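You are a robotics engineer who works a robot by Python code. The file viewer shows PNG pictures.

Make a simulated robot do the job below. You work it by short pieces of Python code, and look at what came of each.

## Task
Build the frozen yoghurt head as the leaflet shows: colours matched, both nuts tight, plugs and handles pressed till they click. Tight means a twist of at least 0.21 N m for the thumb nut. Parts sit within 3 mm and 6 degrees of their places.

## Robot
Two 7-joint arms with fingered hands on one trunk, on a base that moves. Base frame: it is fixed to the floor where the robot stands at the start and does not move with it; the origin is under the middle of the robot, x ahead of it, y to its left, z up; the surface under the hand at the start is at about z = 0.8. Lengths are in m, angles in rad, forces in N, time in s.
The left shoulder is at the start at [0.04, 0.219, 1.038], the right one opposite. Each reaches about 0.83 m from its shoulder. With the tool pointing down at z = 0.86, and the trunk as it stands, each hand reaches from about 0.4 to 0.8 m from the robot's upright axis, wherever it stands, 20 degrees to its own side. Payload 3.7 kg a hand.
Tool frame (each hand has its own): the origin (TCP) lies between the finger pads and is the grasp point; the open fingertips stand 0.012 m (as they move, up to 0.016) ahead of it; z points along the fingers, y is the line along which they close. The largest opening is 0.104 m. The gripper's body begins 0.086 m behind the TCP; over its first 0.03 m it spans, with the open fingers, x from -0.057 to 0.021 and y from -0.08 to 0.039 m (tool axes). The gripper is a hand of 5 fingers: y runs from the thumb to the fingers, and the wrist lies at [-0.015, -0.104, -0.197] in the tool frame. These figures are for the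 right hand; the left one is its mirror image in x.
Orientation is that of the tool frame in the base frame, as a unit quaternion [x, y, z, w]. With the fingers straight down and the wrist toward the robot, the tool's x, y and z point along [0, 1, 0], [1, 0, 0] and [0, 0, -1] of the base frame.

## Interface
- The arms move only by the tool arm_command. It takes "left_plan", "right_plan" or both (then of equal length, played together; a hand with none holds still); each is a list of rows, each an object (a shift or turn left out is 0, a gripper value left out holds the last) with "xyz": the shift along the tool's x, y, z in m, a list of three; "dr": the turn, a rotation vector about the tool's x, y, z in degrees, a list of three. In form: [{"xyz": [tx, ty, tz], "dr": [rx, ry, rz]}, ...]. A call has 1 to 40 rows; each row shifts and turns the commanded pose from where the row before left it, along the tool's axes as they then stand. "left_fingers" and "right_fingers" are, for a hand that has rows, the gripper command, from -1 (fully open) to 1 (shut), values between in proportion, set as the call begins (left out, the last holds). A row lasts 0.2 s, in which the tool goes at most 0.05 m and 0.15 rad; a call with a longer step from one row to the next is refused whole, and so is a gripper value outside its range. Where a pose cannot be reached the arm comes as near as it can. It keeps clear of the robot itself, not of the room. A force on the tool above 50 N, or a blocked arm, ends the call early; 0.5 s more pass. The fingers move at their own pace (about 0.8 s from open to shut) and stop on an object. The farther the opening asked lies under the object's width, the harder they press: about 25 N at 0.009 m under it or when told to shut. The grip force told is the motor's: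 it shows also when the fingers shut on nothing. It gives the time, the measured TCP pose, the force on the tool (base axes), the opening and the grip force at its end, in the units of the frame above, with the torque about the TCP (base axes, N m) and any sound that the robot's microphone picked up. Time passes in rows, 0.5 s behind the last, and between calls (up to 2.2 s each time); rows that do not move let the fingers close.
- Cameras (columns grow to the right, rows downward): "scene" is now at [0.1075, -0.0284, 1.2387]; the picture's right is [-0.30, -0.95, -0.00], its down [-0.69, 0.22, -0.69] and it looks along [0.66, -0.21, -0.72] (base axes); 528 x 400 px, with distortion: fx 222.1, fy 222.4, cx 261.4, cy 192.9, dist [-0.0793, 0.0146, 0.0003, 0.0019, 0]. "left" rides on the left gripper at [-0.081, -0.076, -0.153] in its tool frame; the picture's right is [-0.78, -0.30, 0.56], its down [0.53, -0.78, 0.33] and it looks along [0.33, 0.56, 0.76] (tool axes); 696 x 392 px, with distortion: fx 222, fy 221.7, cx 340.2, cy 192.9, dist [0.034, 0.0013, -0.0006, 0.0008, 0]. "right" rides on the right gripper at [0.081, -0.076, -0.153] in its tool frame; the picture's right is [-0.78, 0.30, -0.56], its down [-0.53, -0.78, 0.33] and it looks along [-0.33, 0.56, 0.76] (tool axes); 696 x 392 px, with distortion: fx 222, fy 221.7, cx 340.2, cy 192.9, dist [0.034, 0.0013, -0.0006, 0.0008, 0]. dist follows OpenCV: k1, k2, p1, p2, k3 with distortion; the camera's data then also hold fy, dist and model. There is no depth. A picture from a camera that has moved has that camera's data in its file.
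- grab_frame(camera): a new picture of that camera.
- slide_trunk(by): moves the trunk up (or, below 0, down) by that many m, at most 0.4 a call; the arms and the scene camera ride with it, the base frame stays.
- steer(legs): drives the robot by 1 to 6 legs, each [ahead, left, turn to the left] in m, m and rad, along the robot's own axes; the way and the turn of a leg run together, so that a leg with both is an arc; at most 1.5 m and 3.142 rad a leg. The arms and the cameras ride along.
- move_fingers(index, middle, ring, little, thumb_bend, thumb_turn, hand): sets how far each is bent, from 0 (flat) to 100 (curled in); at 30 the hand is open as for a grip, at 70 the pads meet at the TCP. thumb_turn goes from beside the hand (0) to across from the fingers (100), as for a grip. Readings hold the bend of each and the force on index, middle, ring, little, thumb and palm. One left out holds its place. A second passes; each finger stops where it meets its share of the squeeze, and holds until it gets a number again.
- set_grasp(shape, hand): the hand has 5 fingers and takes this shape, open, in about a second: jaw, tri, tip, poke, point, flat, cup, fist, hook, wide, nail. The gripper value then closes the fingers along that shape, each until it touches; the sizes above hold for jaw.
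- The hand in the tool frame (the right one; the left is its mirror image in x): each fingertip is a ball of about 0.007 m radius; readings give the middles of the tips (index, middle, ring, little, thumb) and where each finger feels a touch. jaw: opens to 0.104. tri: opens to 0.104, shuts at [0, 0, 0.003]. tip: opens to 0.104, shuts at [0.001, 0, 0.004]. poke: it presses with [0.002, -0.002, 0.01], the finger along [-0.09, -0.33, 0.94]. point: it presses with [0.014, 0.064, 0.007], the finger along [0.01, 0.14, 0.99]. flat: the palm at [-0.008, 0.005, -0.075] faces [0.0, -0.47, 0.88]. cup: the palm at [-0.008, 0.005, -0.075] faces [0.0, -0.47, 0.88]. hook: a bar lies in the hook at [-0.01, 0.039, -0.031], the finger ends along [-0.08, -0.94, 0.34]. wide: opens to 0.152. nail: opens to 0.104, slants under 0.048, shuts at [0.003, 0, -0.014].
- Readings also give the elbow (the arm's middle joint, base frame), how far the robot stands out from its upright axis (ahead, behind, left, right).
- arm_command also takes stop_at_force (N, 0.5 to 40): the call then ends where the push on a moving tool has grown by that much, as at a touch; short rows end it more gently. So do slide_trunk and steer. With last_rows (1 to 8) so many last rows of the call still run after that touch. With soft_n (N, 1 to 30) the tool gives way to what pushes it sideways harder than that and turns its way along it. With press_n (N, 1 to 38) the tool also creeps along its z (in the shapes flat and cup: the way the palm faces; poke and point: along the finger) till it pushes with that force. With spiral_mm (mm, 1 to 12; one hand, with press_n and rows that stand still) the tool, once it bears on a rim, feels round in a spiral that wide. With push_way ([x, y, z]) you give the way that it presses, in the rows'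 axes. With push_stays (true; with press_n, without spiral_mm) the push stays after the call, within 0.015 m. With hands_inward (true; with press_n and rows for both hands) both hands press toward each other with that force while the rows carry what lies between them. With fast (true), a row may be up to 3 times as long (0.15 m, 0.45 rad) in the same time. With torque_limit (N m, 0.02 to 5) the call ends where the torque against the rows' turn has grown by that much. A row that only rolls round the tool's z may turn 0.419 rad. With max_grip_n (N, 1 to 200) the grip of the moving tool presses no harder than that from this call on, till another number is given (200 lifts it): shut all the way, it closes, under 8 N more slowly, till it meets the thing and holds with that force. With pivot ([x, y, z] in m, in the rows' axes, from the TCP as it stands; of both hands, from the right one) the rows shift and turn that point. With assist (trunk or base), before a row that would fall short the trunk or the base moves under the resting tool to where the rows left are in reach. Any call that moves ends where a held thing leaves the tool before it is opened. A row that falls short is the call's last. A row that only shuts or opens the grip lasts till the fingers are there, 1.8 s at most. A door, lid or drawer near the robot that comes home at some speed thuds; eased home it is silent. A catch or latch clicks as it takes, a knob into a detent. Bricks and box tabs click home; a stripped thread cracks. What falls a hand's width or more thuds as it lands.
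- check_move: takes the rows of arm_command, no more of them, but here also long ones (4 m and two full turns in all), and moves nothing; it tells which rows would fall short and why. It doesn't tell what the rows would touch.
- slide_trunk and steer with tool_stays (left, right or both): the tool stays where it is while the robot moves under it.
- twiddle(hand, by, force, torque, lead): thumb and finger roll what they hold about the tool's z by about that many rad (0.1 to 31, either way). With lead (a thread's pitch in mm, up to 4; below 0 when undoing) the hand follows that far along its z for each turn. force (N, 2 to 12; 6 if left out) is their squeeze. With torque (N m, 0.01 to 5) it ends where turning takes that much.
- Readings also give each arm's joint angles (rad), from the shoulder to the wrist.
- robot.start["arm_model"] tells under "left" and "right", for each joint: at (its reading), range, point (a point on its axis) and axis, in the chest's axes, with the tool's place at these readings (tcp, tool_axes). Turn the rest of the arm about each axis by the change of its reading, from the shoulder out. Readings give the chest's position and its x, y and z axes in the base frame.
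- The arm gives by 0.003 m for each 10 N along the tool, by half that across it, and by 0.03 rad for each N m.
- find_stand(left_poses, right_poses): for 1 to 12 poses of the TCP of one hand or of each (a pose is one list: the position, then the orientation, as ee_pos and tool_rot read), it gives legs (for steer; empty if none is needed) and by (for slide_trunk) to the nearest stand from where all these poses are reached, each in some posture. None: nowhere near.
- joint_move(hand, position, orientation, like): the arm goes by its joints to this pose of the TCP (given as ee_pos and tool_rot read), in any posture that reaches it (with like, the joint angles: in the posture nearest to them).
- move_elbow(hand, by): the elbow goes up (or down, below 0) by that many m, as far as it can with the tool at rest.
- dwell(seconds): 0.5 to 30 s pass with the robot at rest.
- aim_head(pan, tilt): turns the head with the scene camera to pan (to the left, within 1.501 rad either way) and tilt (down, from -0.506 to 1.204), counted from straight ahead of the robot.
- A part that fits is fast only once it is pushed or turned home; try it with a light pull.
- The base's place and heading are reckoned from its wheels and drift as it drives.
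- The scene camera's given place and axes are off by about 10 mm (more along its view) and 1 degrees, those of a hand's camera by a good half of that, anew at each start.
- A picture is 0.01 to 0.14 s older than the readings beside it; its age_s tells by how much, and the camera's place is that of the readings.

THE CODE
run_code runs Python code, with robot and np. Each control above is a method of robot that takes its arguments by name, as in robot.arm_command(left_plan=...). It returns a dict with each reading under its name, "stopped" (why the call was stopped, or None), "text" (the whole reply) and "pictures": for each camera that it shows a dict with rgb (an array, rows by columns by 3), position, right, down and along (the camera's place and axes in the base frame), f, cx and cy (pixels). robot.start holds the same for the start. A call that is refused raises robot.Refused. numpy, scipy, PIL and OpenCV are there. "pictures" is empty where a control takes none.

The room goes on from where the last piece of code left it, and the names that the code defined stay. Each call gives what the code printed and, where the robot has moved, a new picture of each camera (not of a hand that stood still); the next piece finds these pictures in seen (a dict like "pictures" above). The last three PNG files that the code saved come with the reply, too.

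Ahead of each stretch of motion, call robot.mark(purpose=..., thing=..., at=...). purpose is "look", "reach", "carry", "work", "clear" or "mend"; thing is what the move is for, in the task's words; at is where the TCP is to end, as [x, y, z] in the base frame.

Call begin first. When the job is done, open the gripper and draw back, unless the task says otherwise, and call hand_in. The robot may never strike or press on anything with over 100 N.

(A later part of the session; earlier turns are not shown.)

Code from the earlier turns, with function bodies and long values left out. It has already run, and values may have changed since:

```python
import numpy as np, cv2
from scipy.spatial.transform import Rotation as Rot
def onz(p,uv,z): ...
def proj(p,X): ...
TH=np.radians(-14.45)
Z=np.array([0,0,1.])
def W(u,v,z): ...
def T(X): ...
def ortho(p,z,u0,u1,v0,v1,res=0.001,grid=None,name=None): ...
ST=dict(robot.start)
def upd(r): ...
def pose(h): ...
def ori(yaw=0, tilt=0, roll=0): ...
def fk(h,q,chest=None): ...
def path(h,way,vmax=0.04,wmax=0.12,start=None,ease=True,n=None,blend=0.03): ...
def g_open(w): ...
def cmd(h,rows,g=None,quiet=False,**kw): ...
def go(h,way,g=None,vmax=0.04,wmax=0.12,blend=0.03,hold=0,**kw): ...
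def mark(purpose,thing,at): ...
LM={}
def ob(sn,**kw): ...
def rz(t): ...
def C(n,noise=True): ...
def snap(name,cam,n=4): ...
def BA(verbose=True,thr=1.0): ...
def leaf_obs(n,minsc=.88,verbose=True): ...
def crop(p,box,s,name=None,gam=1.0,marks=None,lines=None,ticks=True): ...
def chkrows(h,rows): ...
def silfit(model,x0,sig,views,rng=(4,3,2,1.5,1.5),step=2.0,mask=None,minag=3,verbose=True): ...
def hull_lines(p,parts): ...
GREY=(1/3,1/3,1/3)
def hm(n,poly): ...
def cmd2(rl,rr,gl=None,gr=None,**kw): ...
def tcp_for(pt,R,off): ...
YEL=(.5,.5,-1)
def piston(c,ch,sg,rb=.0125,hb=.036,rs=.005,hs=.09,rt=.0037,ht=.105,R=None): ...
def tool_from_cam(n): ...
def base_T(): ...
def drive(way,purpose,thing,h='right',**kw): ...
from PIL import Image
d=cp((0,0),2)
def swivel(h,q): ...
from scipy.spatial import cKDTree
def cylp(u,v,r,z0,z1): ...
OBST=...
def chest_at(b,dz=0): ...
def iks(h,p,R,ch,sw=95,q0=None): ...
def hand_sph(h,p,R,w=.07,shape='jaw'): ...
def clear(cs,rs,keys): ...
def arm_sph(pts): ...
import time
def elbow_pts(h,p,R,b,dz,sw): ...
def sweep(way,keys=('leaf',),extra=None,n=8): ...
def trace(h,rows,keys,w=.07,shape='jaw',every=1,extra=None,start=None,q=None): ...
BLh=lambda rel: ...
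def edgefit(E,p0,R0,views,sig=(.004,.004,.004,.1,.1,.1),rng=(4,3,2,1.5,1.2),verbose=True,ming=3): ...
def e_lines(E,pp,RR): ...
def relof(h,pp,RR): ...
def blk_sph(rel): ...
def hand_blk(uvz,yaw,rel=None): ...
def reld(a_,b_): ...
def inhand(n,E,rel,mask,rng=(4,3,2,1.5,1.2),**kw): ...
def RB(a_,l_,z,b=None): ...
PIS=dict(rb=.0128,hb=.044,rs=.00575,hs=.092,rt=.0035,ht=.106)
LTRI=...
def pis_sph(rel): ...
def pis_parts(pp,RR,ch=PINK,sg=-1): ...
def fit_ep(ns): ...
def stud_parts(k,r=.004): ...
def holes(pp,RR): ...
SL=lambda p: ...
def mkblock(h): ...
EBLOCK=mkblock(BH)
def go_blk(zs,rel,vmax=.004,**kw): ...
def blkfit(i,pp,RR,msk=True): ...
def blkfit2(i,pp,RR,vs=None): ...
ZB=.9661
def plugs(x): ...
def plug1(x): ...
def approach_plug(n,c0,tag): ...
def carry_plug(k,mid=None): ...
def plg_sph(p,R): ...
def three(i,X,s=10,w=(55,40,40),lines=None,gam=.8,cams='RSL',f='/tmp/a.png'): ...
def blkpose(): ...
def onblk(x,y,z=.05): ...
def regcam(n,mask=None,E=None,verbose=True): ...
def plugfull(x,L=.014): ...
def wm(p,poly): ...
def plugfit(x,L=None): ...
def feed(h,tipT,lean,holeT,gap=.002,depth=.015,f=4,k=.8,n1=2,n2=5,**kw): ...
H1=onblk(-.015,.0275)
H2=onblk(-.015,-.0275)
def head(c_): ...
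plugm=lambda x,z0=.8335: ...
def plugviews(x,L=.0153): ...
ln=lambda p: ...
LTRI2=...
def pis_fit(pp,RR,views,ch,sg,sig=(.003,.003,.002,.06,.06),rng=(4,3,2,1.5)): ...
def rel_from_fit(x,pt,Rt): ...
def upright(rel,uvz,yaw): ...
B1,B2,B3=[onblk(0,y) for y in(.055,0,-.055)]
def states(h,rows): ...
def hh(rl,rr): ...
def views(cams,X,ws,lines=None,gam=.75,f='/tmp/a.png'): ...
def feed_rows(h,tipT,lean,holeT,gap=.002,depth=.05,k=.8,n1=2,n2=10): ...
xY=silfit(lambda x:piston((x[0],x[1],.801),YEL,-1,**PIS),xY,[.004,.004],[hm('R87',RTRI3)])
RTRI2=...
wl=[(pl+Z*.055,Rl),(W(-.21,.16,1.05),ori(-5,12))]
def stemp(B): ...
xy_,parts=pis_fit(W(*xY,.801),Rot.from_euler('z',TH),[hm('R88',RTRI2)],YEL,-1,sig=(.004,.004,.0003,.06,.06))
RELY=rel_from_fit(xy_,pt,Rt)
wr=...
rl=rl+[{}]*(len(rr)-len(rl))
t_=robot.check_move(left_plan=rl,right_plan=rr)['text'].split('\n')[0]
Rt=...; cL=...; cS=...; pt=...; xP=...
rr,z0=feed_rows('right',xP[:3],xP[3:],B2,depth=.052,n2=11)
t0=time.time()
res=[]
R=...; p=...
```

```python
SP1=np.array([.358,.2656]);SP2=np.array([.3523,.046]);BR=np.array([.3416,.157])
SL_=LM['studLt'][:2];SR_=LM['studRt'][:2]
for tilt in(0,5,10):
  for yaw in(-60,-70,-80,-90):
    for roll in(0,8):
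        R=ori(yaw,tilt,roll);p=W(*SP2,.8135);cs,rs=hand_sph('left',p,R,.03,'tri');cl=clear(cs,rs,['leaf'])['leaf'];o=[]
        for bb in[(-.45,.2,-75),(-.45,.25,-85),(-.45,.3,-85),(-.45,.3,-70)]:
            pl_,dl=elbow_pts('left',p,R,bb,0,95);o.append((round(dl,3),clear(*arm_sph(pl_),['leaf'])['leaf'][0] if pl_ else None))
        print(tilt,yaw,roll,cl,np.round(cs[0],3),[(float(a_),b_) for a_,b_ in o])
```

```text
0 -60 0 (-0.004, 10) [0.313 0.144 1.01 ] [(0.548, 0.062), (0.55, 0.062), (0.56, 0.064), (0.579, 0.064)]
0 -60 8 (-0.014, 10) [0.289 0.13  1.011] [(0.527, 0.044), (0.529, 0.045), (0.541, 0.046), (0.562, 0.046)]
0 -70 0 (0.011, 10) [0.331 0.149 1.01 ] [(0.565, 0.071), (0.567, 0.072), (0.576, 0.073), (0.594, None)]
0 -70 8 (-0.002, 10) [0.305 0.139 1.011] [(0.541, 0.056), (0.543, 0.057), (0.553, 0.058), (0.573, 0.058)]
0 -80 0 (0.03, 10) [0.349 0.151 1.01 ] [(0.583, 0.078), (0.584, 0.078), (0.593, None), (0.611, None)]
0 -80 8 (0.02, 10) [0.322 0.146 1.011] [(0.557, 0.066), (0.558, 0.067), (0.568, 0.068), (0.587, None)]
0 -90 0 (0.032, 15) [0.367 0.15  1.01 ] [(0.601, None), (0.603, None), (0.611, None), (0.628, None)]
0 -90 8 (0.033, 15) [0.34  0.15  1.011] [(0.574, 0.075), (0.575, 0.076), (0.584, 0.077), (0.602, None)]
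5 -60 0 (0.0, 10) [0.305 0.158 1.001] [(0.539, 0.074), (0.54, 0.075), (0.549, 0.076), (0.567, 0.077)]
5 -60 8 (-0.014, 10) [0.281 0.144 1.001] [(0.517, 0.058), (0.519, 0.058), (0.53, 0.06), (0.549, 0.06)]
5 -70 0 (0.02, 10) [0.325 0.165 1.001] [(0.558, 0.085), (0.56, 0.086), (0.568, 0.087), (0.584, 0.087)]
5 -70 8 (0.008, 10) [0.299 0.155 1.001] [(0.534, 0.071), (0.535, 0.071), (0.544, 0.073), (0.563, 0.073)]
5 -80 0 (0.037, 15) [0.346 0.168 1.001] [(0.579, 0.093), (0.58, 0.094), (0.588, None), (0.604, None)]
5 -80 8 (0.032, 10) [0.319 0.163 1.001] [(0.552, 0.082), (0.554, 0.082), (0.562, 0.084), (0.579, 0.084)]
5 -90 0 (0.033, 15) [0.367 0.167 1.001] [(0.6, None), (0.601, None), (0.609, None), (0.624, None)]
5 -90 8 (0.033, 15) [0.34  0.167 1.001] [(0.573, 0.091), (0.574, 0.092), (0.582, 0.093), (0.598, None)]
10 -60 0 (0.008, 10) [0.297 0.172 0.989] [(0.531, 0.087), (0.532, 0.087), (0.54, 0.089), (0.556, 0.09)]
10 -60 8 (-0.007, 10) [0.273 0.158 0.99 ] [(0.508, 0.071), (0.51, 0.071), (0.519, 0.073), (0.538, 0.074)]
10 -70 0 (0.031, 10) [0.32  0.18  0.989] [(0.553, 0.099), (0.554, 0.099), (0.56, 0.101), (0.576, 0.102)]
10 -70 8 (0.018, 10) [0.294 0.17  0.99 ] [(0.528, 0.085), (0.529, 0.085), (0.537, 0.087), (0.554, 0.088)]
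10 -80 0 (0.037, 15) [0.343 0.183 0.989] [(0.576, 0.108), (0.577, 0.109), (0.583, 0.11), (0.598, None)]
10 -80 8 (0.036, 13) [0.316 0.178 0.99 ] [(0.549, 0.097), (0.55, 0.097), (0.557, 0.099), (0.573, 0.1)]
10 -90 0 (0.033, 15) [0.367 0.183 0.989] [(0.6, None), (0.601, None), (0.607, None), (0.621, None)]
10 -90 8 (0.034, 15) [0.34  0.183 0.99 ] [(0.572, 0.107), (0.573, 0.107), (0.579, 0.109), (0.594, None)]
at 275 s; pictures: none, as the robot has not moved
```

```python
OBST['stems12']=cKDTree(np.r_[stemp(B1),stemp(B2)])
OBST['left']=cKDTree(np.r_[cylp(.085,.325,.015,.8,.85),cylp(.01,.28,.015,.8,.85),cylp(-.09,.30,.015,.8,.85)])
tests=[('brown',(*BR,.883),ori(-45,0),['leaf'],.036),('bore3 hov',(*B3[:2],1.075),ori(-45,0),['stems12','studs'],.012),('bore3',(*B3[:2],1.0),ori(-45,0),['stems12','studs'],.03),
 ('sp2',(*SP2,.8135),ori(-73,4),['leaf'],.032),('studR hov',(*SR_,1.04),ori(-45,4),['stems'],.018),('studR',(*SR_,.979),ori(-45,4),['stems'],.028),('sp1',(*SP1,.8135),ori(-30,0),['leaf'],.032)]
for bb in[(-.46,.22,-75),(-.46,.26,-75),(-.46,.20,-65)]:
  for dz in(0,.05):
    print(bb,dz)
    for nm,P_,R,keys,w_ in tests:
        o=[]
        for sw in(85,110):
            q,e,pts=iks('left',W(*P_),R,chest_at(bb,dz),sw);ca,ra=arm_sph(pts);o.append('e %.3f %s arm %.2f'%(e,np.round(q,1),min(v_[0] for v_ in clear(ca,ra,['leaf','stems','studs']).values())))
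        print('  ',nm,'d %.3f'%np.linalg.norm(pts[5]-pts[1]),clear(*hand_sph('left',W(*P_),R,w_,'tri'),keys) if (bb[1],dz)==(.22,0) else '',*o)
```

```text
(-0.46, 0.22, -75) 0
   brown d 0.517 {'leaf': (0.063, 10)} e 0.000 [ 1.5  1.9 -1.4  1.3  1.6 -1.  -0.2] arm 0.15 e 0.000 [ 0.9  2.  -1.2  1.3  2.  -0.8 -0.2] arm 0.15
   bore3 hov d 0.356 {'stems12': (0.055, 12), 'studs': (0.059, 15)} e 0.000 [ 2.8  1.2 -2.2  2.   1.6 -1.7  1.2] arm 0.15 e 0.000 [ 3.   1.2 -2.3  2.   1.6 -1.7  1.2] arm 0.16
   bore3 d 0.312 {'stems12': (0.023, 13), 'studs': (0.015, 16)} e 0.000 [ 2.7  1.4 -2.2  2.2  1.4 -1.7  1.2] arm 0.10 e 0.000 [ 3.   1.3 -2.5  2.2  1.4 -1.6  1.3] arm 0.12
   sp2 d 0.576 {'leaf': (0.025, 10)} e 0.000 [ 0.   1.5  0.   0.8  2.  -1.  -0.9] arm 0.09 e 0.000 [ 2.4  1.6 -2.6  0.8  2.3 -0.9 -0.9] arm 0.09
   studR hov d 0.355 {'stems': (0.033, 12)} e 0.000 [ 2.4  1.2 -1.8  2.   1.3 -1.7  1.2] arm 0.10 e 0.000 [ 3.   1.  -2.6  2.   1.5 -1.4  1.3] arm 0.16
   studR d 0.326 {'stems': (0.017, 9)} e 0.000 [ 2.1  1.3 -1.7  2.2  1.2 -1.7  1.3] arm 0.07 e 0.000 [ 2.8  1.1 -2.6  2.2  1.3 -1.3  1.4] arm 0.11
   sp1 d 0.521 {'leaf': (0.141, 10)} e 0.000 [ 1.8  2.1 -1.7  1.2  1.5 -0.9 -0.1] arm 0.23 e 0.000 [ 1.3  2.1 -1.6  1.2  1.9 -0.7 -0.1] arm 0.23
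(-0.46, 0.22, -75) 0.05
   brown d 0.516  e 0.000 [ 1.7  1.9 -1.7  1.3  1.6 -1.  -0.2] arm 0.15 e 0.000 [ 1.   1.9 -1.4  1.3  2.  -0.7 -0.2] arm 0.15
   bore3 hov d 0.326  e 0.000 [ 2.8  1.3 -2.2  2.2  1.5 -1.7  1.2] arm 0.17 e 0.000 [ 3.   1.3 -2.4  2.2  1.5 -1.6  1.2] arm 0.18
   bore3 d 0.290  e 0.000 [ 2.6  1.4 -2.2  2.3  1.3 -1.6  1.3] arm 0.12 e 0.000 [ 2.9  1.4 -2.6  2.3  1.3 -1.5  1.3] arm 0.12
   sp2 d 0.581  e 0.000 [ 0.1  1.4 -0.1  0.8  2.  -1.  -0.9] arm 0.08 e 0.000 [ 1.3  1.5 -1.7  0.8  2.5 -0.8 -1.1] arm 0.08
   studR hov d 0.330  e 0.000 [ 2.2  1.3 -1.7  2.1  1.2 -1.7  1.3] arm 0.12 e 0.000 [ 2.9  1.1 -2.6  2.1  1.4 -1.4  1.4] arm 0.16
   studR d 0.309  e 0.000 [ 1.8  1.3 -1.6  2.2  1.1 -1.6  1.3] arm 0.08 e 0.000 [ 2.7  1.2 -2.6  2.2  1.2 -1.3  1.5] arm 0.11
   sp1 d 0.526  e 0.000 [ 1.9  2.1 -1.9  1.2  1.5 -0.9 -0.1] arm 0.23 e 0.000 [ 1.4  2.  -1.8  1.2  1.9 -0.6 -0.1] arm 0.23
(-0.46, 0.26, -75) 0
   brown d 0.519  e 0.000 [ 1.5  1.8 -1.4  1.2  1.6 -1.  -0.1] arm 0.15 e 0.000 [ 0.7  1.9 -1.   1.2  2.  -0.8 -0.1] arm 0.15
   bore3 hov d 0.381  e 0.000 [ 2.5  1.2 -1.9  1.9  1.5 -1.8  1.2] arm 0.15 e 0.000 [ 3.   1.  -2.5  1.9  1.7 -1.5  1.2] arm 0.19
   bore3 d 0.340  e 0.000 [ 2.3  1.3 -1.8  2.1  1.3 -1.7  1.2] arm 0.10 e 0.000 [ 2.9  1.1 -2.6  2.1  1.5 -1.4  1.3] arm 0.13
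   sp2 d 0.582  e 0.000 [ 0.9  1.4 -0.8  0.8  2.  -1.  -0.8] arm 0.09 e 0.000 [ 2.1  1.4 -2.4  0.8  2.5 -0.9 -1. ] arm 0.09
   studR hov d 0.384  e 0.000 [ 2.2  1.1 -1.7  1.9  1.3 -1.7  1.2] arm 0.10 e 0.000 [ 2.8  1.  -2.4  1.9  1.5 -1.3  1.3] arm 0.16
   studR d 0.358  e 0.000 [ 2.   1.2 -1.6  2.   1.2 -1.7  1.3] arm 0.07 e 0.000 [ 2.7  1.  -2.5  2.   1.4 -1.3  1.4] arm 0.11
   sp1 d 0.516  e 0.000 [ 1.8  2.  -1.7  1.3  1.4 -0.9  0. ] arm 0.24 e 0.000 [ 1.2  2.  -1.6  1.3  1.8 -0.7  0. ] arm 0.23
(-0.46, 0.26, -75) 0.05
   brown d 0.517  e 0.000 [ 1.8  1.8 -1.7  1.3  1.5 -1.  -0.1] arm 0.15 e 0.000 [ 0.9  1.9 -1.2  1.3  1.9 -0.7 -0.1] arm 0.15
   bore3 hov d 0.352  e 0.000 [ 2.4  1.2 -1.9  2.   1.4 -1.7  1.2] arm 0.17 e 0.000 [ 2.9  1.1 -2.6  2.   1.6 -1.4  1.2] arm 0.20
   bore3 d 0.320  e 0.000 [ 2.1  1.3 -1.7  2.2  1.2 -1.6  1.3] arm 0.12 e 0.000 [ 2.8  1.2 -2.6  2.2  1.3 -1.4  1.4] arm 0.14
   sp2 d 0.587  e 0.000 [ 0.6  1.4 -0.6  0.7  2.  -1.  -0.9] arm 0.09 e 0.000 [ 1.4  1.4 -1.8  0.7  2.5 -0.8 -1. ] arm 0.08
   studR hov d 0.362  e 0.000 [ 2.   1.2 -1.6  2.   1.2 -1.7  1.3] arm 0.12 e 0.000 [ 2.7  1.  -2.5  2.   1.4 -1.3  1.4] arm 0.17
   studR d 0.343  e 0.000 [ 1.7  1.2 -1.5  2.1  1.  -1.6  1.3] arm 0.08 e 0.000 [ 2.6  1.1 -2.5  2.1  1.2 -1.3  1.5] arm 0.12
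   sp1 d 0.521  e 0.000 [ 2.   2.  -1.9  1.2  1.4 -0.9  0. ] arm 0.23 e 0.000 [ 1.4  2.  -1.8  1.2  1.7 -0.6  0. ] arm 0.23
(-0.46, 0.2, -65) 0
   brown d 0.524  e 0.000 [ 1.4  1.7 -1.3  1.2  1.6 -1.  -0.1] arm 0.15 e 0.000 [ 0.3  1.8 -0.6  1.2  2.  -0.8 -0.2] arm 0.15
   bore3 hov d 0.370  e 0.000 [ 2.4  1.1 -1.7  2.   1.5 -1.7  1.1] arm 0.15 e 0.000 [ 3.   0.9 -2.5  2.   1.7 -1.4  1.1] arm 0.20
   bore3 d 0.328  e 0.000 [ 2.1  1.2 -1.6  2.1  1.4 -1.7  1.2] arm 0.10 e 0.000 [ 2.9  1.  -2.5  2.1  1.6 -1.3  1.3] arm 0.14
   sp2 d 0.585  e 0.000 [ 1.2  1.3 -1.2  0.7  2.  -1.  -0.9] arm 0.09 e 0.000 [ 1.8  1.3 -2.1  0.7  2.5 -0.9 -1. ] arm 0.08
   studR hov d 0.371  e 0.000 [ 2.1  1.  -1.5  2.   1.3 -1.7  1.2] arm 0.10 e 0.000 [ 2.7  0.9 -2.3  2.   1.5 -1.3  1.3] arm 0.16
   studR d 0.343  e 0.000 [ 1.9  1.1 -1.5  2.1  1.2 -1.6  1.3] arm 0.07 e 0.000 [ 2.6  1.  -2.3  2.1  1.4 -1.3  1.4] arm 0.11
   sp1 d 0.525  e 0.000 [ 1.9  1.9 -1.8  1.2  1.5 -0.9 -0. ] arm 0.23 e 0.000 [ 1.   1.9 -1.4  1.2  1.9 -0.7 -0.1] arm 0.23
(-0.46, 0.2, -65) 0.05
   brown d 0.523  e 0.000 [ 2.   1.7 -2.   1.2  1.6 -1.  -0.1] arm 0.15 e 0.000 [ 0.5  1.8 -0.8  1.2  2.  -0.7 -0.2] arm 0.15
   bore3 hov d 0.341  e 0.000 [ 2.2  1.2 -1.7  2.1  1.4 -1.7  1.2] arm 0.17 e 0.000 [ 2.9  1.  -2.5  2.1  1.6 -1.3  1.2] arm 0.21
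   bore3 d 0.307  e 0.000 [ 1.9  1.3 -1.6  2.2  1.3 -1.6  1.3] arm 0.12 e 0.000 [ 2.8  1.1 -2.6  2.2  1.4 -1.2  1.4] arm 0.14
   sp2 d 0.590  e 0.000 [ 1.   1.2 -1.   0.7  2.  -1.  -1. ] arm 0.08 e 0.000 [ 1.5  1.3 -1.8  0.7  2.5 -0.9 -1.1] arm 0.08
   studR hov d 0.348  e 0.000 [ 1.9  1.1 -1.5  2.1  1.2 -1.6  1.3] arm 0.12 e 0.000 [ 2.6  1.  -2.3  2.1  1.4 -1.3  1.4] arm 0.17
   studR d 0.328  e 0.000 [ 1.7  1.1 -1.4  2.1  1.1 -1.6  1.3] arm 0.08 e 0.000 [ 2.4  1.  -2.3  2.1  1.2 -1.2  1.5] arm 0.12
   sp1 d 0.530  e 0.000 [ 2.1  1.9 -2.1  1.2  1.5 -0.9 -0.1] arm 0.23 e 0.000 [ 1.3  1.8 -1.7  1.2  1.8 -0.6 -0.1] arm 0.23
at 275 s; pictures: none, as the robot has not moved
```

```python
def before(bb,uvz,R):
    """the pose now that becomes (uvz,R) once the base stands at bb"""
    b=base_T();dth=b[2]-np.radians(bb[2]);q_=np.array(uvz,float)-[bb[0],bb[1],0];return W(*(rz(dth)@q_+[b[0],b[1],0])),Rot.from_euler('z',dth)*R
BS=(-.46,.21,-70)
wl=[before(BS,(.17,.32,1.02),ori(-40,8))];print(T(wl[0][0]))
rl=path('left',[(W(-.30,.42,1.05),ori(20,10))]+wl,blend=.12)
p,R=pose('right');wr=[(p+Z*.06,R),(W(-.08,-.06,1.075),ori(5,8)),(W(*RB(.40,-.2,1.06)),ori(14,12))]
rr=[{}]+path('right',wr,blend=.03);n_=max(len(rl),len(rr));rr+=[{}]*(n_-len(rr));rl+=[{}]*(n_-len(rl))
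trace('right',rr[:9],['studs','stems12'],w=.034,shape='tri');t_=robot.check_move(left_plan=rl,right_plan=rr)['text'].split('\n')[0];print(t_,n_)
if t_.startswith('every'):
    mark('clear','yellow piston',wr[-1][0])
    r=cmd('right',[{}],g=g_open(.034),quiet=True)
    r=cmd2(rl[:-1] if rl[-1]=={} else rl,rr[1:]+([{}] if rl[-1]!={} else []))
    print(ST['left_joint angles'],T(ST['left_elbow']))
    sweep([(-.53,.05,-25),BS],keys=('leaf','studs','stems12'),n=4)
```

```text
[-0.5976  0.5196  1.02  ]
0 [-0.005  0.005  1.   ] [ 2.02  0.23 -1.69  1.47 -1.82  1.53 -1.66] e 0.000 {'studs': (0.057, 22), 'stems12': (0.01, 18)}
1 [-0.005  0.005  1.02 ] [ 2.05  0.23 -1.68  1.44 -1.79  1.55 -1.7 ] e 0.000 {'studs': (0.067, 22), 'stems12': (0.011, 18)}
2 [-0.01   0.     1.053] [ 2.1   0.23 -1.65  1.4  -1.75  1.59 -1.75] e 0.000 {'studs': (0.088, 22), 'stems12': (0.02, 15)}
3 [-0.033 -0.02   1.066] [ 2.15  0.31 -1.62  1.56 -1.75  1.61 -1.71] e 0.000 {'studs': (0.082, 18), 'stems12': (0.03, 15)}
4 [-0.062 -0.045  1.072] [ 2.19  0.4  -1.6   1.75 -1.74  1.64 -1.65] e 0.000 {'studs': (0.075, 18), 'stems12': (0.056, 15)}
5 [-0.082 -0.076  1.073] [ 2.23  0.52 -1.6   1.91 -1.72  1.63 -1.63] e 0.000 {'studs': (0.072, 18), 'stems12': (0.086, 15)}
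6 [-0.09  -0.114  1.07 ] [ 2.3   0.66 -1.65  2.05 -1.7   1.56 -1.66] e 0.000 {'studs': (0.073, 18), 'stems12': (0.117, 15)}
7 [-0.097 -0.152  1.066] [ 2.42  0.8  -1.76  2.16 -1.67  1.47 -1.72] e 0.000 {'studs': (0.083, 15), 'stems12': (0.151, 16)}
8 [-0.105 -0.19   1.062] [ 2.61  0.93 -1.96  2.26 -1.63  1.34 -1.81] e 0.000 {'studs': (0.105, 15), 'stems12': (0.185, 16)}
every row is in reach 16
left T [-0.6007  0.519   1.0193] F [-0.4, -1.3, -0.7] M [0.03, -0.01, 0.02] w 0.0361 gf 0.0 ff [0.0, 0.1, 0.1, 0.0, 0.1, 0.0]
right T [-0.1108 -0.2083  1.0609] F [-0.4, -0.4, -0.2] M [0.0, 0.0, 0.0] w 0.0361 gf 0.0 ff [0.0, 0.0, 0.1, 0.1, 0.1, 0.0]
stopped: None | time: 281.2 | left joints allow a turn about the tool's z of: [2.618, -3.665] | right joints allow a turn about the tool's z of: [5.061, -0.873]
[2.023, 2.304, -1.0, 1.873, 1.513, -1.735, -0.024] [-0.8056  0.2957  0.9637]
[-0.55 -0.08] 5 True [{'leaf': (0.793, 15), 'studs': (0.607, 10), 'stems12': (0.633, 10)}, {'leaf': (0.317, 18), 'studs': (0.163, 15), 'stems12': (0.248, 16)}]
[-0.55 -0.03] -5 True [{'leaf': (0.73, 15), 'studs': (0.556, 10), 'stems12': (0.586, 10)}, {'leaf': (0.347, 15), 'studs': (0.206, 16), 'stems12': (0.29, 16)}]
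[-0.54  0.01] -15 True [{'leaf': (0.664, 15), 'studs': (0.501, 10), 'stems12': (0.536, 10)}, {'leaf': (0.38, 15), 'studs': (0.248, 16), 'stems12': (0.33, 16)}]
[-0.53  0.05] -25 True [{'leaf': (0.592, 15), 'studs': (0.446, 10), 'stems12': (0.484, 10)}, {'leaf': (0.416, 15), 'studs': (0.29, 16), 'stems12': (0.368, 10)}]
[-0.52  0.09] -36 True [{'leaf': (0.511, 16), 'studs': (0.392, 10), 'stems12': (0.434, 10)}, {'leaf': (0.475, 15), 'studs': (0.348, 16), 'stems12': (0.399, 10)}]
[-0.51  0.14] -48 True [{'leaf': (0.422, 16), 'studs': (0.338, 10), 'stems12': (0.38, 10)}, {'leaf': (0.535, 15), 'studs': (0.404, 16), 'stems12': (0.427, 10)}]
[-0.49  0.18] -59 True [{'leaf': (0.326, 16), 'studs': (0.285, 10), 'stems12': (0.326, 10)}, {'leaf': (0.595, 15), 'studs': (0.44, 10), 'stems12': (0.452, 10)}]
[-0.46  0.21] -70 True [{'leaf': (0.224, 17), 'studs': (0.237, 10), 'stems12': (0.274, 10)}, {'leaf': (0.652, 15), 'studs': (0.469, 10), 'stems12': (0.474, 10)}]
at 281 s; pictures: scene, right, left
```

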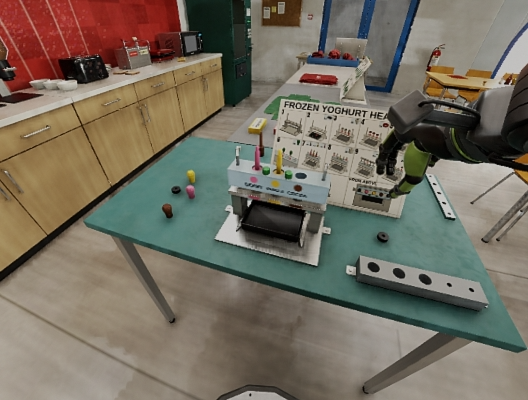

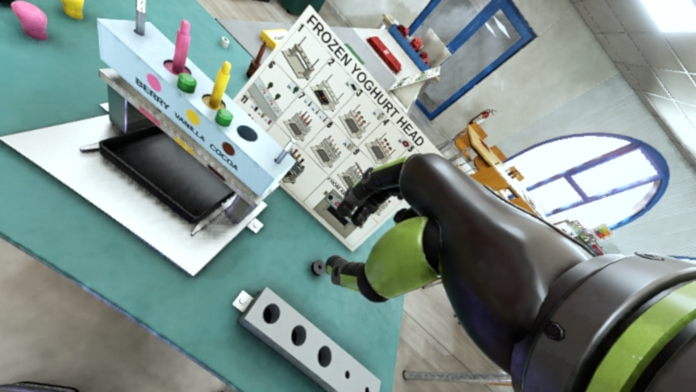

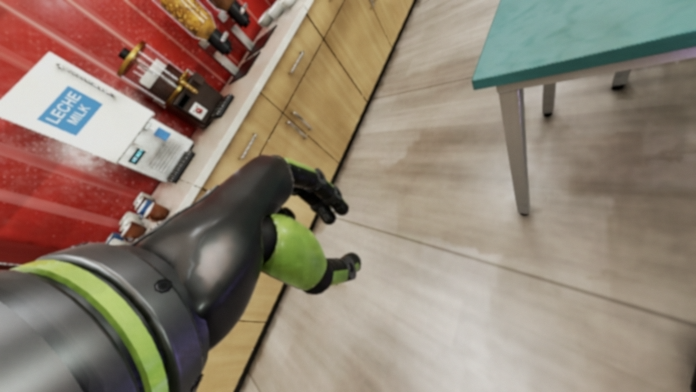

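```python
snap('S91','scene');snap('R91','right')
for n in['S91','R91']: leaf_obs(n)
r=drive([(-.53,.05,-25),BS],'reach','brown piston',h='left')
mark('look','brown piston',pose('left')[0])
upd(robot.aim_head(pan=1.05,tilt=.66))
snap('S92','scene');snap('L92','left');snap('R92','right');print(T(ST['left_elbow']))
ks=['leafBR','leafTL','leafBL','nutR','nutL','btop','studRt','studLt','baseFL','baseFR','rackBL','rackFL','spacer','spacer2']
mk=[W(*LM[k]) for k in ks]
for n in['S92','L92']: crop(C(n),(0,0,700,400),2,f'/tmp/v_{n}.png',marks=mk,lines=e_lines(EBLOCK,*blkpose()))
```

```text
S91 leaflet patches 16
R91 leaflet patches 21
[[ 0.001  0.172 -0.693]
 [-0.073  0.164 -0.785]]
left T [0.1601 0.3295 1.0196] F [-1.2, -0.2, -0.4] M [0.01, 0.0, 0.01] w 0.0361 gf 0.2 ff [0.0, 0.1, 0.0, 0.0, 0.0, 0.1]
right T [-0.5046 -0.2418  1.0601] F [-1.3, -0.8, -0.5] M [0.01, -0.03, -0.01] w 0.0361 gf 0.1 ff [0.1, 0.0, 0.1, 0.0, 0.0, 0.0]
stopped: None | time: 285.6
base [-0.467   0.2011] -68.80832362483935 [0.453, 0.409, 0.688, 0.545]
[-0.083   0.507   0.9653]
/tmp/v_S92.png origin 0 0 scale 2
/tmp/v_L92.png origin 0 0 scale 2
at 287 s; pictures: scene, right, left, v_S92.png, v_L92.png
```

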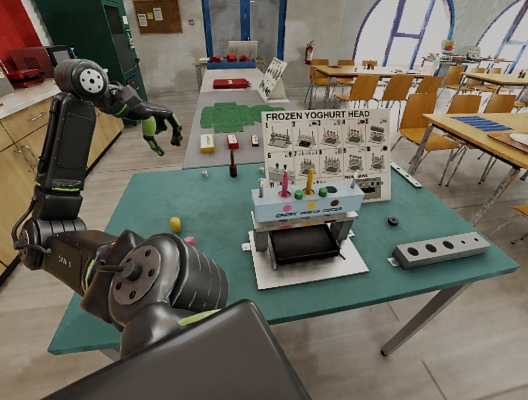

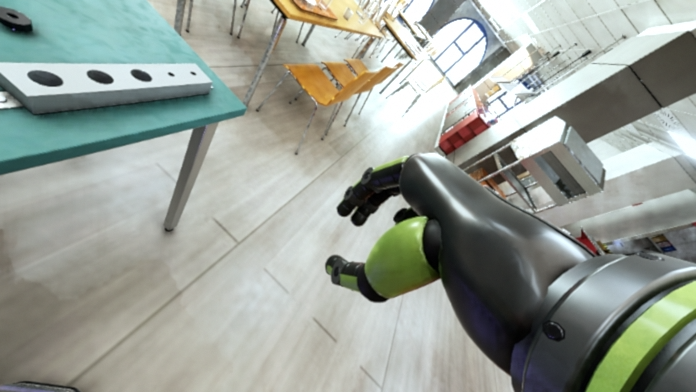

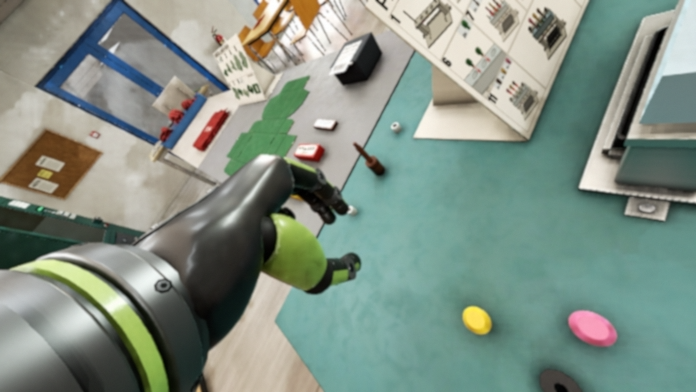

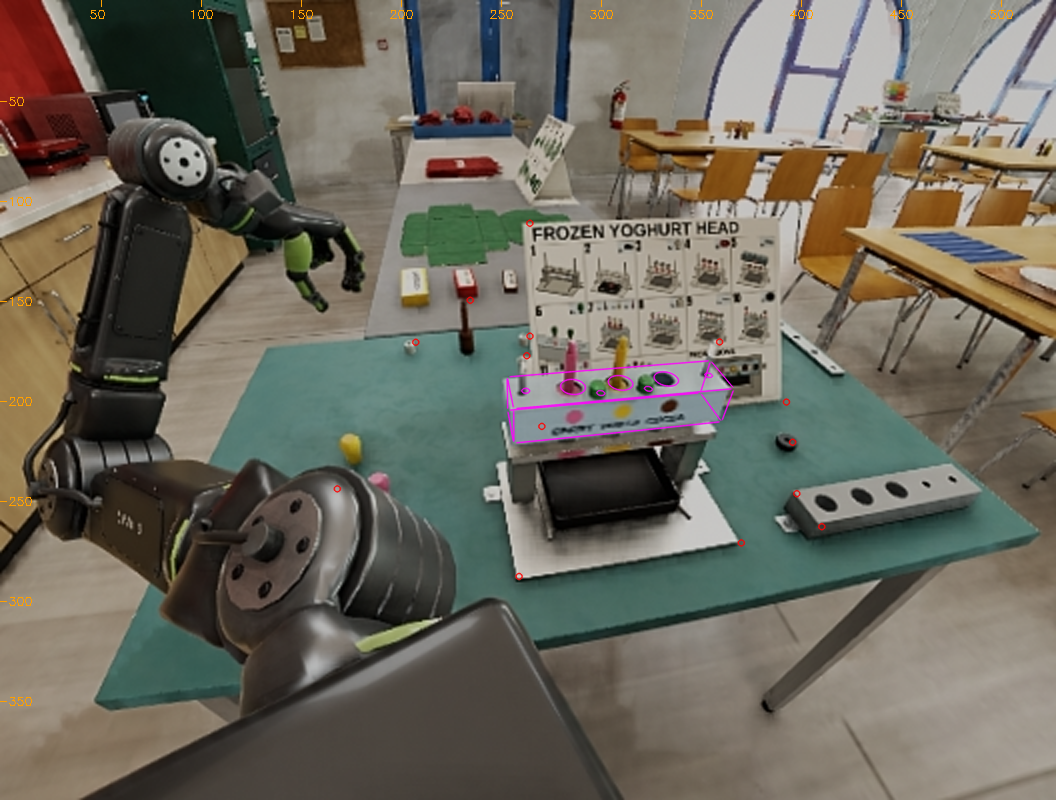

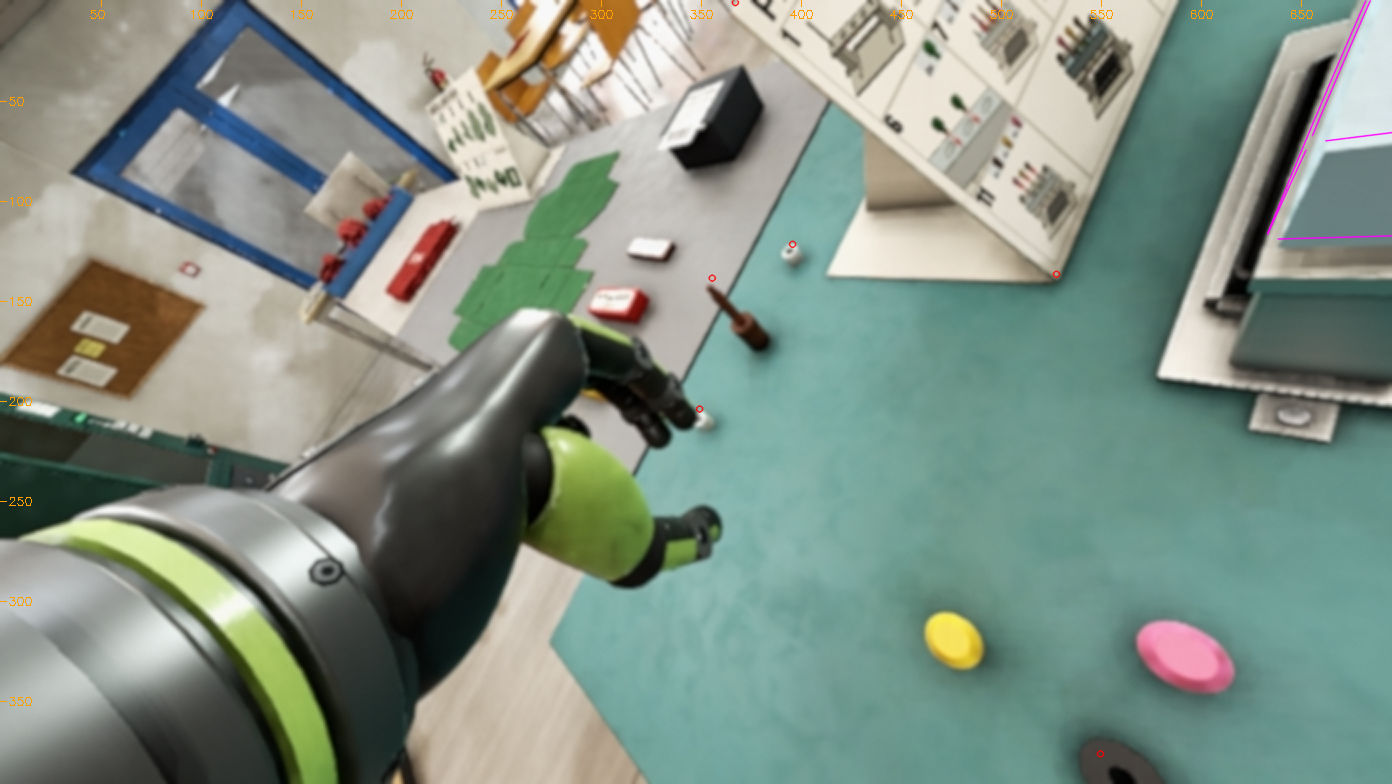

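```python
ob('S92',baseFL=d(518,579),baseFR=d(737,543),leafTL=d(523,222),leafBR=d(781,401),nutR=d(787,440),spacer=d(410,345),btop=d(464,301),rackBL=d(792,493),rackFL=d(817,525))
ob('L92',leafBL=d(1057,281),spacer2=d(791,253),btop=d(710,288))
fit_ep(['S92','L92'])
for n in['S92','L92']: leaf_obs(n)
BA()
b_=base_T();print(b_,np.degrees(b_[2]),swivel('left',np.array(ST['left_joint angles'])))
for k in['studLt','studRt','btop','spacer','spacer2','nutL','nutR']: print(k,np.round(LM[k],4))
cS=regcam('S92')
BRN=(-1,1,.5)
xB=silfit(lambda x:piston((x[0],x[1],.801),GREY,1,**PIS),BR,[.004,.004],[C('S92'),C('L92'),C('L59'),C('R58'),C('R89')])
views([C('S92'),C('L92'),C('L59')],W(*xB,.85),(20,32,40),lambda p:hull_lines(p,piston((*xB,.801),GREY,1,**PIS)))
```

```text
epoch [ 0.462  -0.0539 -0.2544] rms 0.4214118524798233 []
S92 leaflet patches 17
L92 leaflet patches 4
rms 0.5029230008985748 it 3
scene [  5.3   4.7 -22.2   3.8   2.6 -10.1] +- [0.6 0.6 0.6 0.9 0.8 0.7]
left [ -0.   -1.  -10.6   2.6   0.9   0.2] +- [0.4 0.4 0.5 0.8 0.7 0.7]
right [-4.4 -2.2 -3.1  1.4 -0.2 -3.9] +- [0.4 0.4 0.5 0.7 0.6 0.7]
EP [ 0.4625 -0.0545 -0.2526] +- [0.0007 0.0007 0.0016]
  res baseFL L14 [-0.5 -1.5]
  res baseFL S63 [-0.3  1.3]
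  res leafBR S63 [-1.1  0.5]
  res leafBL R63 [1.1 0.2]
  res btop L58 [-0.3 -1. ]
  tip L1 [-0.5  1.3]
  tip R14 [-1.6 -0.4]
  tip R14 [-1.2 -0.5]
[-0.4624  0.2048 -1.2194] -69.86890369453002 (np.float64(-39.31325042683533), np.float64(0.3942043858993598), array([-0.0509,  0.3571,  0.159 ]))
studLt [-0.0041  0.1091  1.0117]
studRt [-0.0031 -0.1067  1.0117]
btop [0.3413 0.1572 0.9058]
spacer [0.3575 0.2652 0.8169]
spacer2 [0.352  0.0459 0.8163]
nutL [0.016  0.3519 0.813 ]
nutR [ 0.0124 -0.294   0.8149]
S92 shift [-0.   0.4 -0. ] rot [ 0.    0.08 -0.  ]
fit [0.3411 0.1573] 
  sd [0.0001 0.0001] pts 238 inl 205
origin 212 144 scale 16; origin 337 127 scale 10; origin 343 79 scale 8;
at 287 s; pictures: a.png
```

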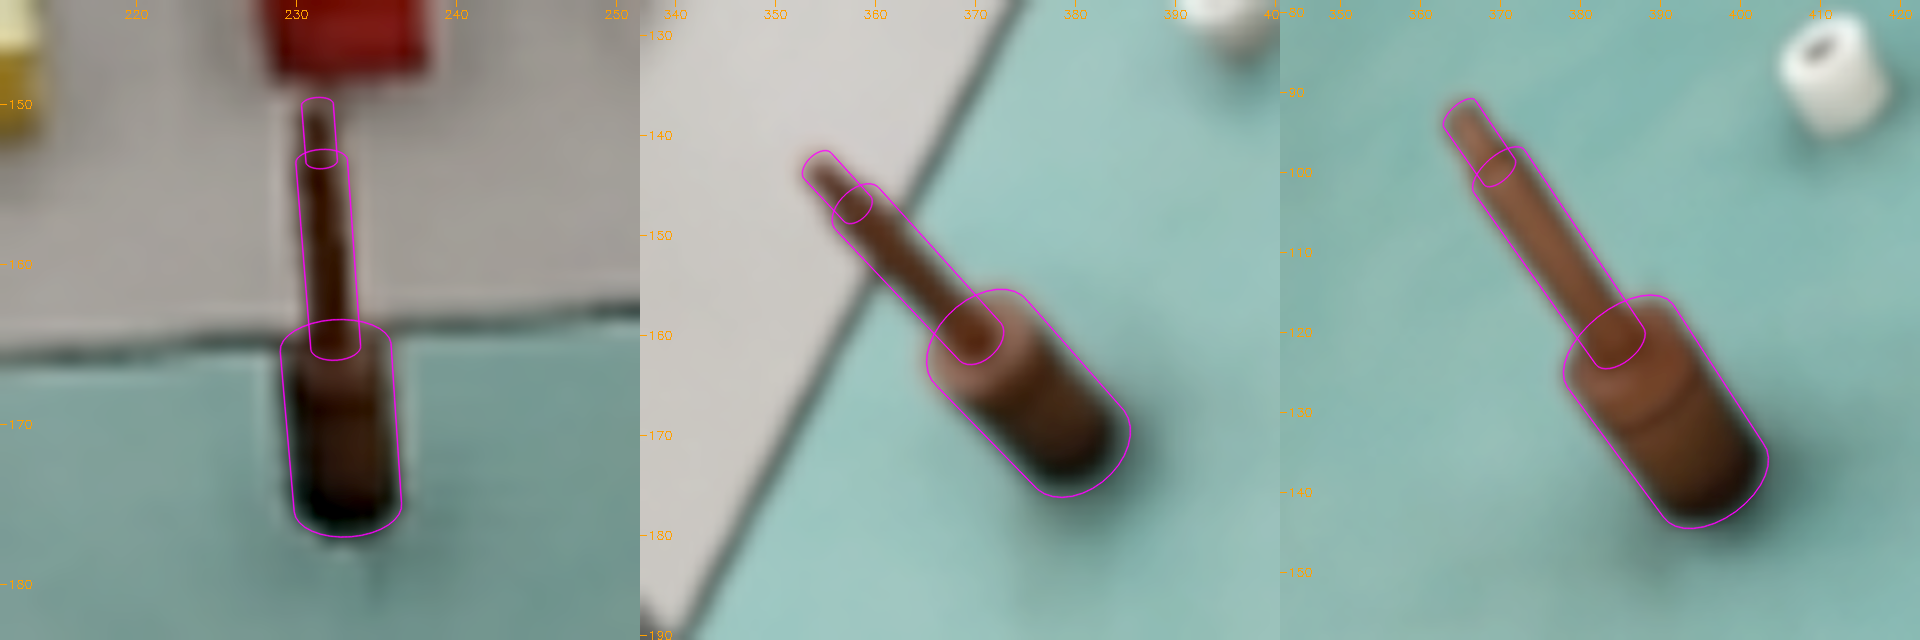

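```python
def swivel(h,q):
    t,Rm,pts=fk(h,q);s=pts[1];w=pts[5];e=pts[3];n=(w-s)/np.linalg.norm(w-s);dn=-Z+n*n[2];dn/=np.linalg.norm(dn);out=np.cross(dn,n)
    if (np.cross(n,out)[2]>0)!=(h=='left'): out=-out
    d_=e-s;return np.degrees(np.arctan2(d_@out,d_@dn)),np.linalg.norm(w-s),w-s
Rn=ori(-45,0)
mark('reach','brown piston',W(*xB,.884))
r=upd(robot.move_elbow(hand='left',by=.14));print(T(ST['left_elbow']),swivel('left',np.array(ST['left_joint angles']))[0],r['stopped'])
way=[(W(xB[0]-.01,xB[1]+.01,.975),Rn),(W(*xB,.955),Rn),(W(*xB,.93),Rn)]
rows=path('left',way,blend=.04);trace('left',rows,['leaf','left','brown'],w=.036,shape='tri',every=2)
t_=chkrows('left',rows).split('\n')[0];print(t_)
if t_.startswith('every'):
    r=cmd('left',rows);print(T(ST['left_elbow']),ST['left_joint angles'])
    snap('L93','left');snap('S93','scene')
    xB=silfit(lambda x:piston((x[0],x[1],.801),GREY,1,**PIS),xB,[.004,.004],[hm('L93',LTRI)])
    views([C('L93'),C('S93')],W(*xB,.86),(53,32),lambda p:hull_lines(p,piston((*xB,.801),GREY,1,**PIS)))
```

```text
[-0.1506  0.5488  1.0706] 74.48251745805354 None
0 [0.181 0.308 1.016] [ 1.48  2.49 -1.04  1.85  1.82 -1.24 -0.05] e 0.000 {'leaf': (0.203, 17), 'left': (0.162, 12), 'brown': (0.207, 15)}
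2 [0.238 0.254 1.   ] [ 1.47  2.22 -1.06  1.68  1.7  -1.27 -0.02] e 0.000 {'leaf': (0.141, 17), 'left': (0.186, 12), 'brown': (0.133, 15)}
4 [0.295 0.201 0.985] [ 1.4   1.96 -1.03  1.42  1.62 -1.29 -0.06] e 0.000 {'leaf': (0.101, 8), 'left': (0.19, 33), 'brown': (0.07, 18)}
6 [0.341 0.158 0.95 ] [ 1.39  1.75 -1.06  1.18  1.56 -1.26 -0.14] e 0.000 {'leaf': (0.079, 10), 'left': (0.155, 34), 'brown': (0.032, 18)}
7 [0.341 0.157 0.93 ] [ 1.58  1.76 -1.26  1.21  1.54 -1.23 -0.14] e 0.000 {'leaf': (0.072, 10), 'left': (0.145, 34), 'brown': (0.017, 18)}
every row is in reach
left T [0.3424 0.1567 0.9296] F [0.0, 0.5, 1.0] M [-0.01, 0.0, 0.01] w 0.0361 gf 0.1 ff [0.0, 0.1, 0.1, 0.1, 0.0, 0.0]
stopped: None | time: 291.3 | left joints allow a turn about the tool's z of: [0.698, -1.745]
[0.0393 0.3976 1.0614] [1.274, 1.787, -1.065, 1.199, 1.644, -1.155, -0.152]
fit [0.3429 0.1568] 
  sd [0.0002 0.0001] pts 63 inl 54
origin 321 193 scale 6; origin 200 128 scale 10;
at 291 s; pictures: scene, left, a.png
```

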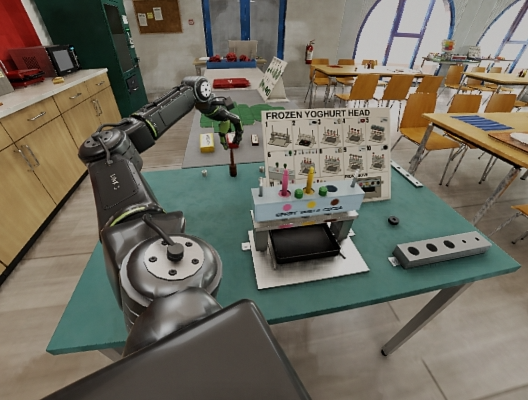

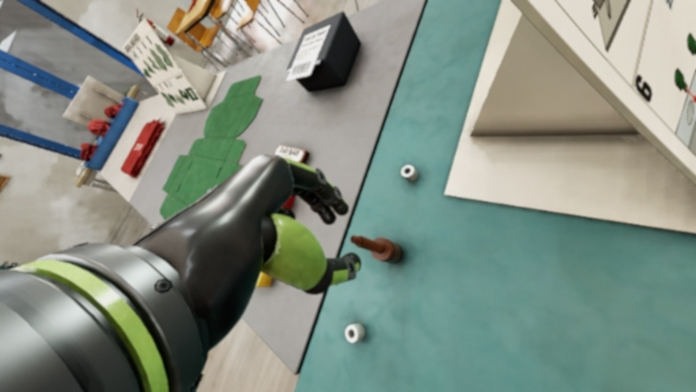

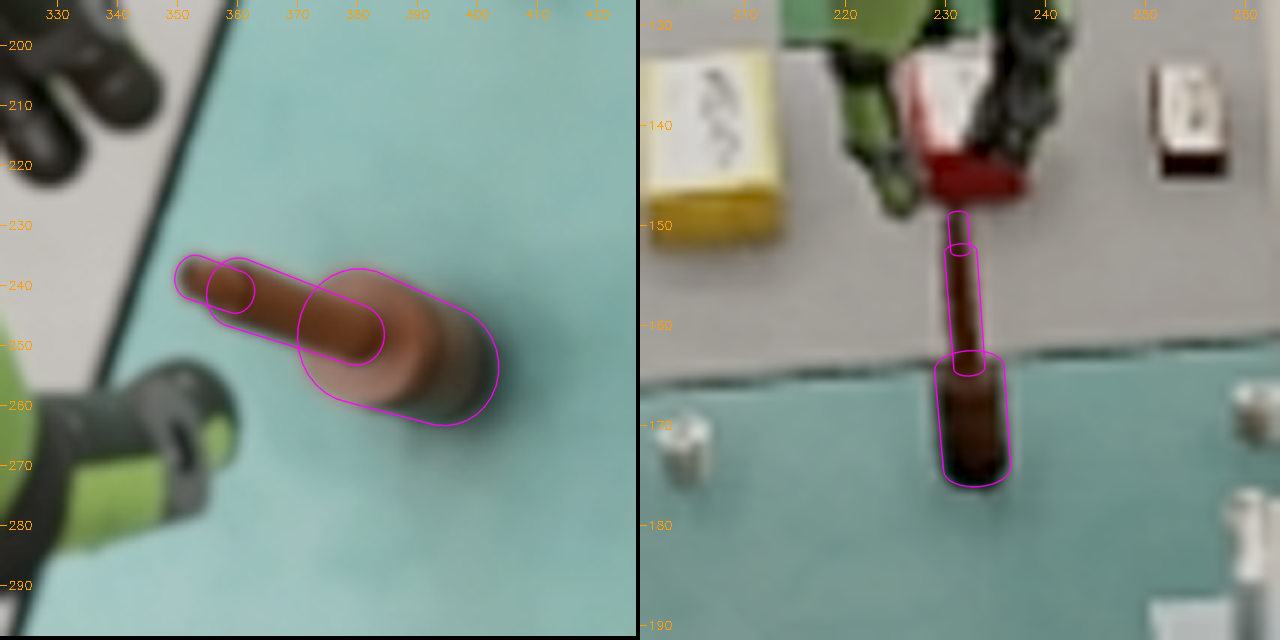

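```python
pt,Rt=tool_from_cam('L93');p,R=pose('left')
tgt=tcp_for((xB[0],xB[1],.881),Rn,[.0008,0,.0035])+(p-pt)
r=go('left',[(tgt+Z*.033,Rn),(tgt,Rn)],vmax=.012,blend=.008,stop_at_force=2.5)
snap('L94','left');xB=silfit(lambda x:piston((x[0],x[1],.801),GREY,1,**PIS),xB,[.004,.004],[hm('L94',LTRI)]);pt,Rt=tool_from_cam('L94');o_=Rt.inv().apply(W(*xB,.881)-pt);print('stem in tool',np.round(o_,4))
if r['stopped'] is None and np.abs(o_[:2]-[.0008,0]).max()<.002:
    r=cmd('left',[{}],g=1.0,max_grip_n=10);print(ST['left_fingertips'],r.get('left_touch'))
    snap('L95','left');pt,Rt=tool_from_cam('L95')
    xb_,parts=pis_fit(W(*xB,.801),Rot.from_euler('z',TH),[hm('L95',LTRI2+[[(300,200),(350,200),(350,250),(300,250)]])],GREY,1,sig=(.003,.003,.0003,.04,.04));print(np.degrees(xb_[3:]))
    RELN=rel_from_fit(xb_,pt,Rt);views([C('L95')],W(*xB,.86),(45,),lambda p:hull_lines(p,parts))
    p,R=pose('left')
    wl=[(p+Z*.07,R),upright(RELN,(.16,.185,.96),-45),upright(RELN,(.075,.07,1.005),-45),upright(RELN,(.045,-.04,1.0),-45),upright(RELN,(B3[0]+.004,B3[1],.997),-45),upright(RELN,(B3[0],B3[1],.977),-45)]
    rl=path('left',wl,blend=.03);trace('left',rl,['leaf','studs','stems12','plugs'],w=.012,shape='tri',extra=pis_sph(RELN));print(chkrows('left',rl).split('\n')[0])
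```

```text
left T [0.3414 0.1559 0.8848] F [-0.6, -0.1, 0.0] M [0.04, -0.01, 0.01] w 0.0361 gf 0.1 ff [0.0, 0.0, 0.0, 0.1, 0.0, 0.1]
stopped: None | time: 293.5 | left joints allow a turn about the tool's z of: [0.873, -2.443]
fit [0.3419 0.1561] 
  sd [0.0002 0.0001] pts 63 inl 55
stem in tool [ 0.0013 -0.0001  0.0041]
left T [0.3413 0.1561 0.8851] F [0.7, 0.5, 0.0] M [0.0, 0.03, 0.0] w 0.0069 gf 1.6 ff [0.1, 0.2, 0.0, 0.1, 0.1, 0.1]
stopped: None | time: 295.2 | left joints allow a turn about the tool's z of: [0.873, -2.443]
[[-0.0087, 0.0071, 0.0037], [0.0093, 0.0084, 0.0034], [0.0246, -0.0078, -0.0552], [0.0362, -0.0083, -0.0623], [0.0002, -0.0147, 0.0032]] None
fit [ 0.342   0.1563  0.8011  0.0054 -0.0364] 
  sd [0.0002 0.0002 0.0003 0.0061 0.0115] pts 55 inl 42
[ 0.3102 -2.0835]
origin 307 195 scale 7; 
0 [0.341 0.156 0.904] [ 1.13  1.82 -1.08  1.23  1.74 -1.02 -0.15] e 0.000 {'leaf': (0.066, 10), 'studs': (0.208, 10), 'stems12': (0.22, 10), 'plugs': (0.25, 10)}
1 [0.339 0.156 0.94 ] [ 0.93  1.85 -0.85  1.21  1.78 -1.08 -0.15] e 0.000 {'leaf': (0.075, 10), 'studs': (0.217, 10), 'stems12': (0.227, 10), 'plugs': (0.261, 10)}
2 [0.32  0.16  0.966] [ 0.91  1.91 -0.81  1.29  1.8  -1.12 -0.1 ] e 0.000 {'leaf': (0.082, 6), 'studs': (0.212, 10), 'stems12': (0.221, 10), 'plugs': (0.259, 10)}
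3 [0.286 0.165 0.982] [ 0.98  2.   -0.84  1.44  1.8  -1.14 -0.02] e 0.000 {'leaf': (0.065, 8), 'studs': (0.196, 10), 'stems12': (0.206, 10), 'plugs': (0.249, 10)}
4 [0.253 0.17  0.999] [ 1.01  2.09 -0.84  1.57  1.82 -1.17  0.05] e 0.000 {'leaf': (0.056, 8), 'studs': (0.185, 10), 'stems12': (0.196, 10), 'plugs': (0.242, 10)}
5 [0.22  0.175 1.016] [ 1.03  2.17 -0.81  1.68  1.86 -1.19  0.11] e 0.000 {'leaf': (0.063, 8), 'studs': (0.181, 10), 'stems12': (0.192, 10), 'plugs': (0.241, 10)}
6 [0.186 0.181 1.032] [ 1.04  2.25 -0.78  1.78  1.9  -1.22  0.16] e 0.000 {'leaf': (0.083, 8), 'studs': (0.183, 10), 'stems12': (0.194, 10), 'plugs': (0.231, 36)}
7 [0.157 0.173 1.047] [ 1.03  2.29 -0.71  1.85  1.93 -1.25  0.23] e 0.000 {'leaf': (0.099, 8), 'studs': (0.154, 37), 'stems12': (0.178, 35), 'plugs': (0.204, 35)}
8 [0.135 0.147 1.059] [ 0.97  2.27 -0.6   1.91  1.92 -1.28  0.35] e 0.000 {'leaf': (0.094, 35), 'studs': (0.125, 35), 'stems12': (0.144, 35), 'plugs': (0.17, 35)}
9 [0.113 0.118 1.07 ] [ 0.9   2.22 -0.46  1.94  1.9  -1.32  0.47] e 0.000 {'leaf': (0.094, 35), 'studs': (0.098, 35), 'stems12': (0.111, 35), 'plugs': (0.136, 35)}
10 [0.092 0.09  1.081] [ 0.79  2.17 -0.29  1.96  1.88 -1.37  0.6 ] e 0.000 {'leaf': (0.107, 35), 'studs': (0.079, 35), 'stems12': (0.08, 35), 'plugs': (0.104, 35)}
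11 [0.075 0.058 1.088] [ 0.64  2.1  -0.09  1.96  1.84 -1.42  0.71] e 0.000 {'leaf': (0.123, 35), 'studs': (0.075, 35), 'stems12': (0.057, 35), 'plugs': (0.078, 35)}
12 [0.064 0.022 1.087] [ 0.41  2.03  0.16  1.95  1.77 -1.47  0.82] e 0.000 {'leaf': (0.132, 35), 'studs': (0.092, 35), 'stems12': (0.049, 35), 'plugs': (0.063, 35)}
13 [ 0.054 -0.015  1.085] [ 0.1   1.99  0.47  1.92  1.7  -1.51  0.91] e 0.000 {'leaf': (0.14, 35), 'studs': (0.09, 35), 'stems12': (0.038, 35), 'plugs': (0.054, 35)}
14 [ 0.035 -0.043  1.084] [-0.17  1.99  0.76  1.91  1.65 -1.56  1.  ] e 0.000 {'leaf': (0.156, 35), 'studs': (0.056, 35), 'stems12': (0.037, 35), 'plugs': (0.037, 35)}
15 [ 0.003 -0.053  1.076] [-0.34  1.99  0.96  1.98  1.63 -1.61  1.12] e 0.000 {'leaf': (0.18, 35), 'studs': (0.036, 35), 'stems12': (0.035, 35), 'plugs': (0.015, 35)}
16 [-0.002 -0.054  1.061] [-0.37  1.97  0.97  2.02  1.6  -1.61  1.15] e 0.000 {'leaf': (0.176, 35), 'studs': (0.035, 35), 'stems12': (0.035, 35), 'plugs': (0.008, 35)}
every row is in reach
at 295 s; pictures: scene, left, a.png
```

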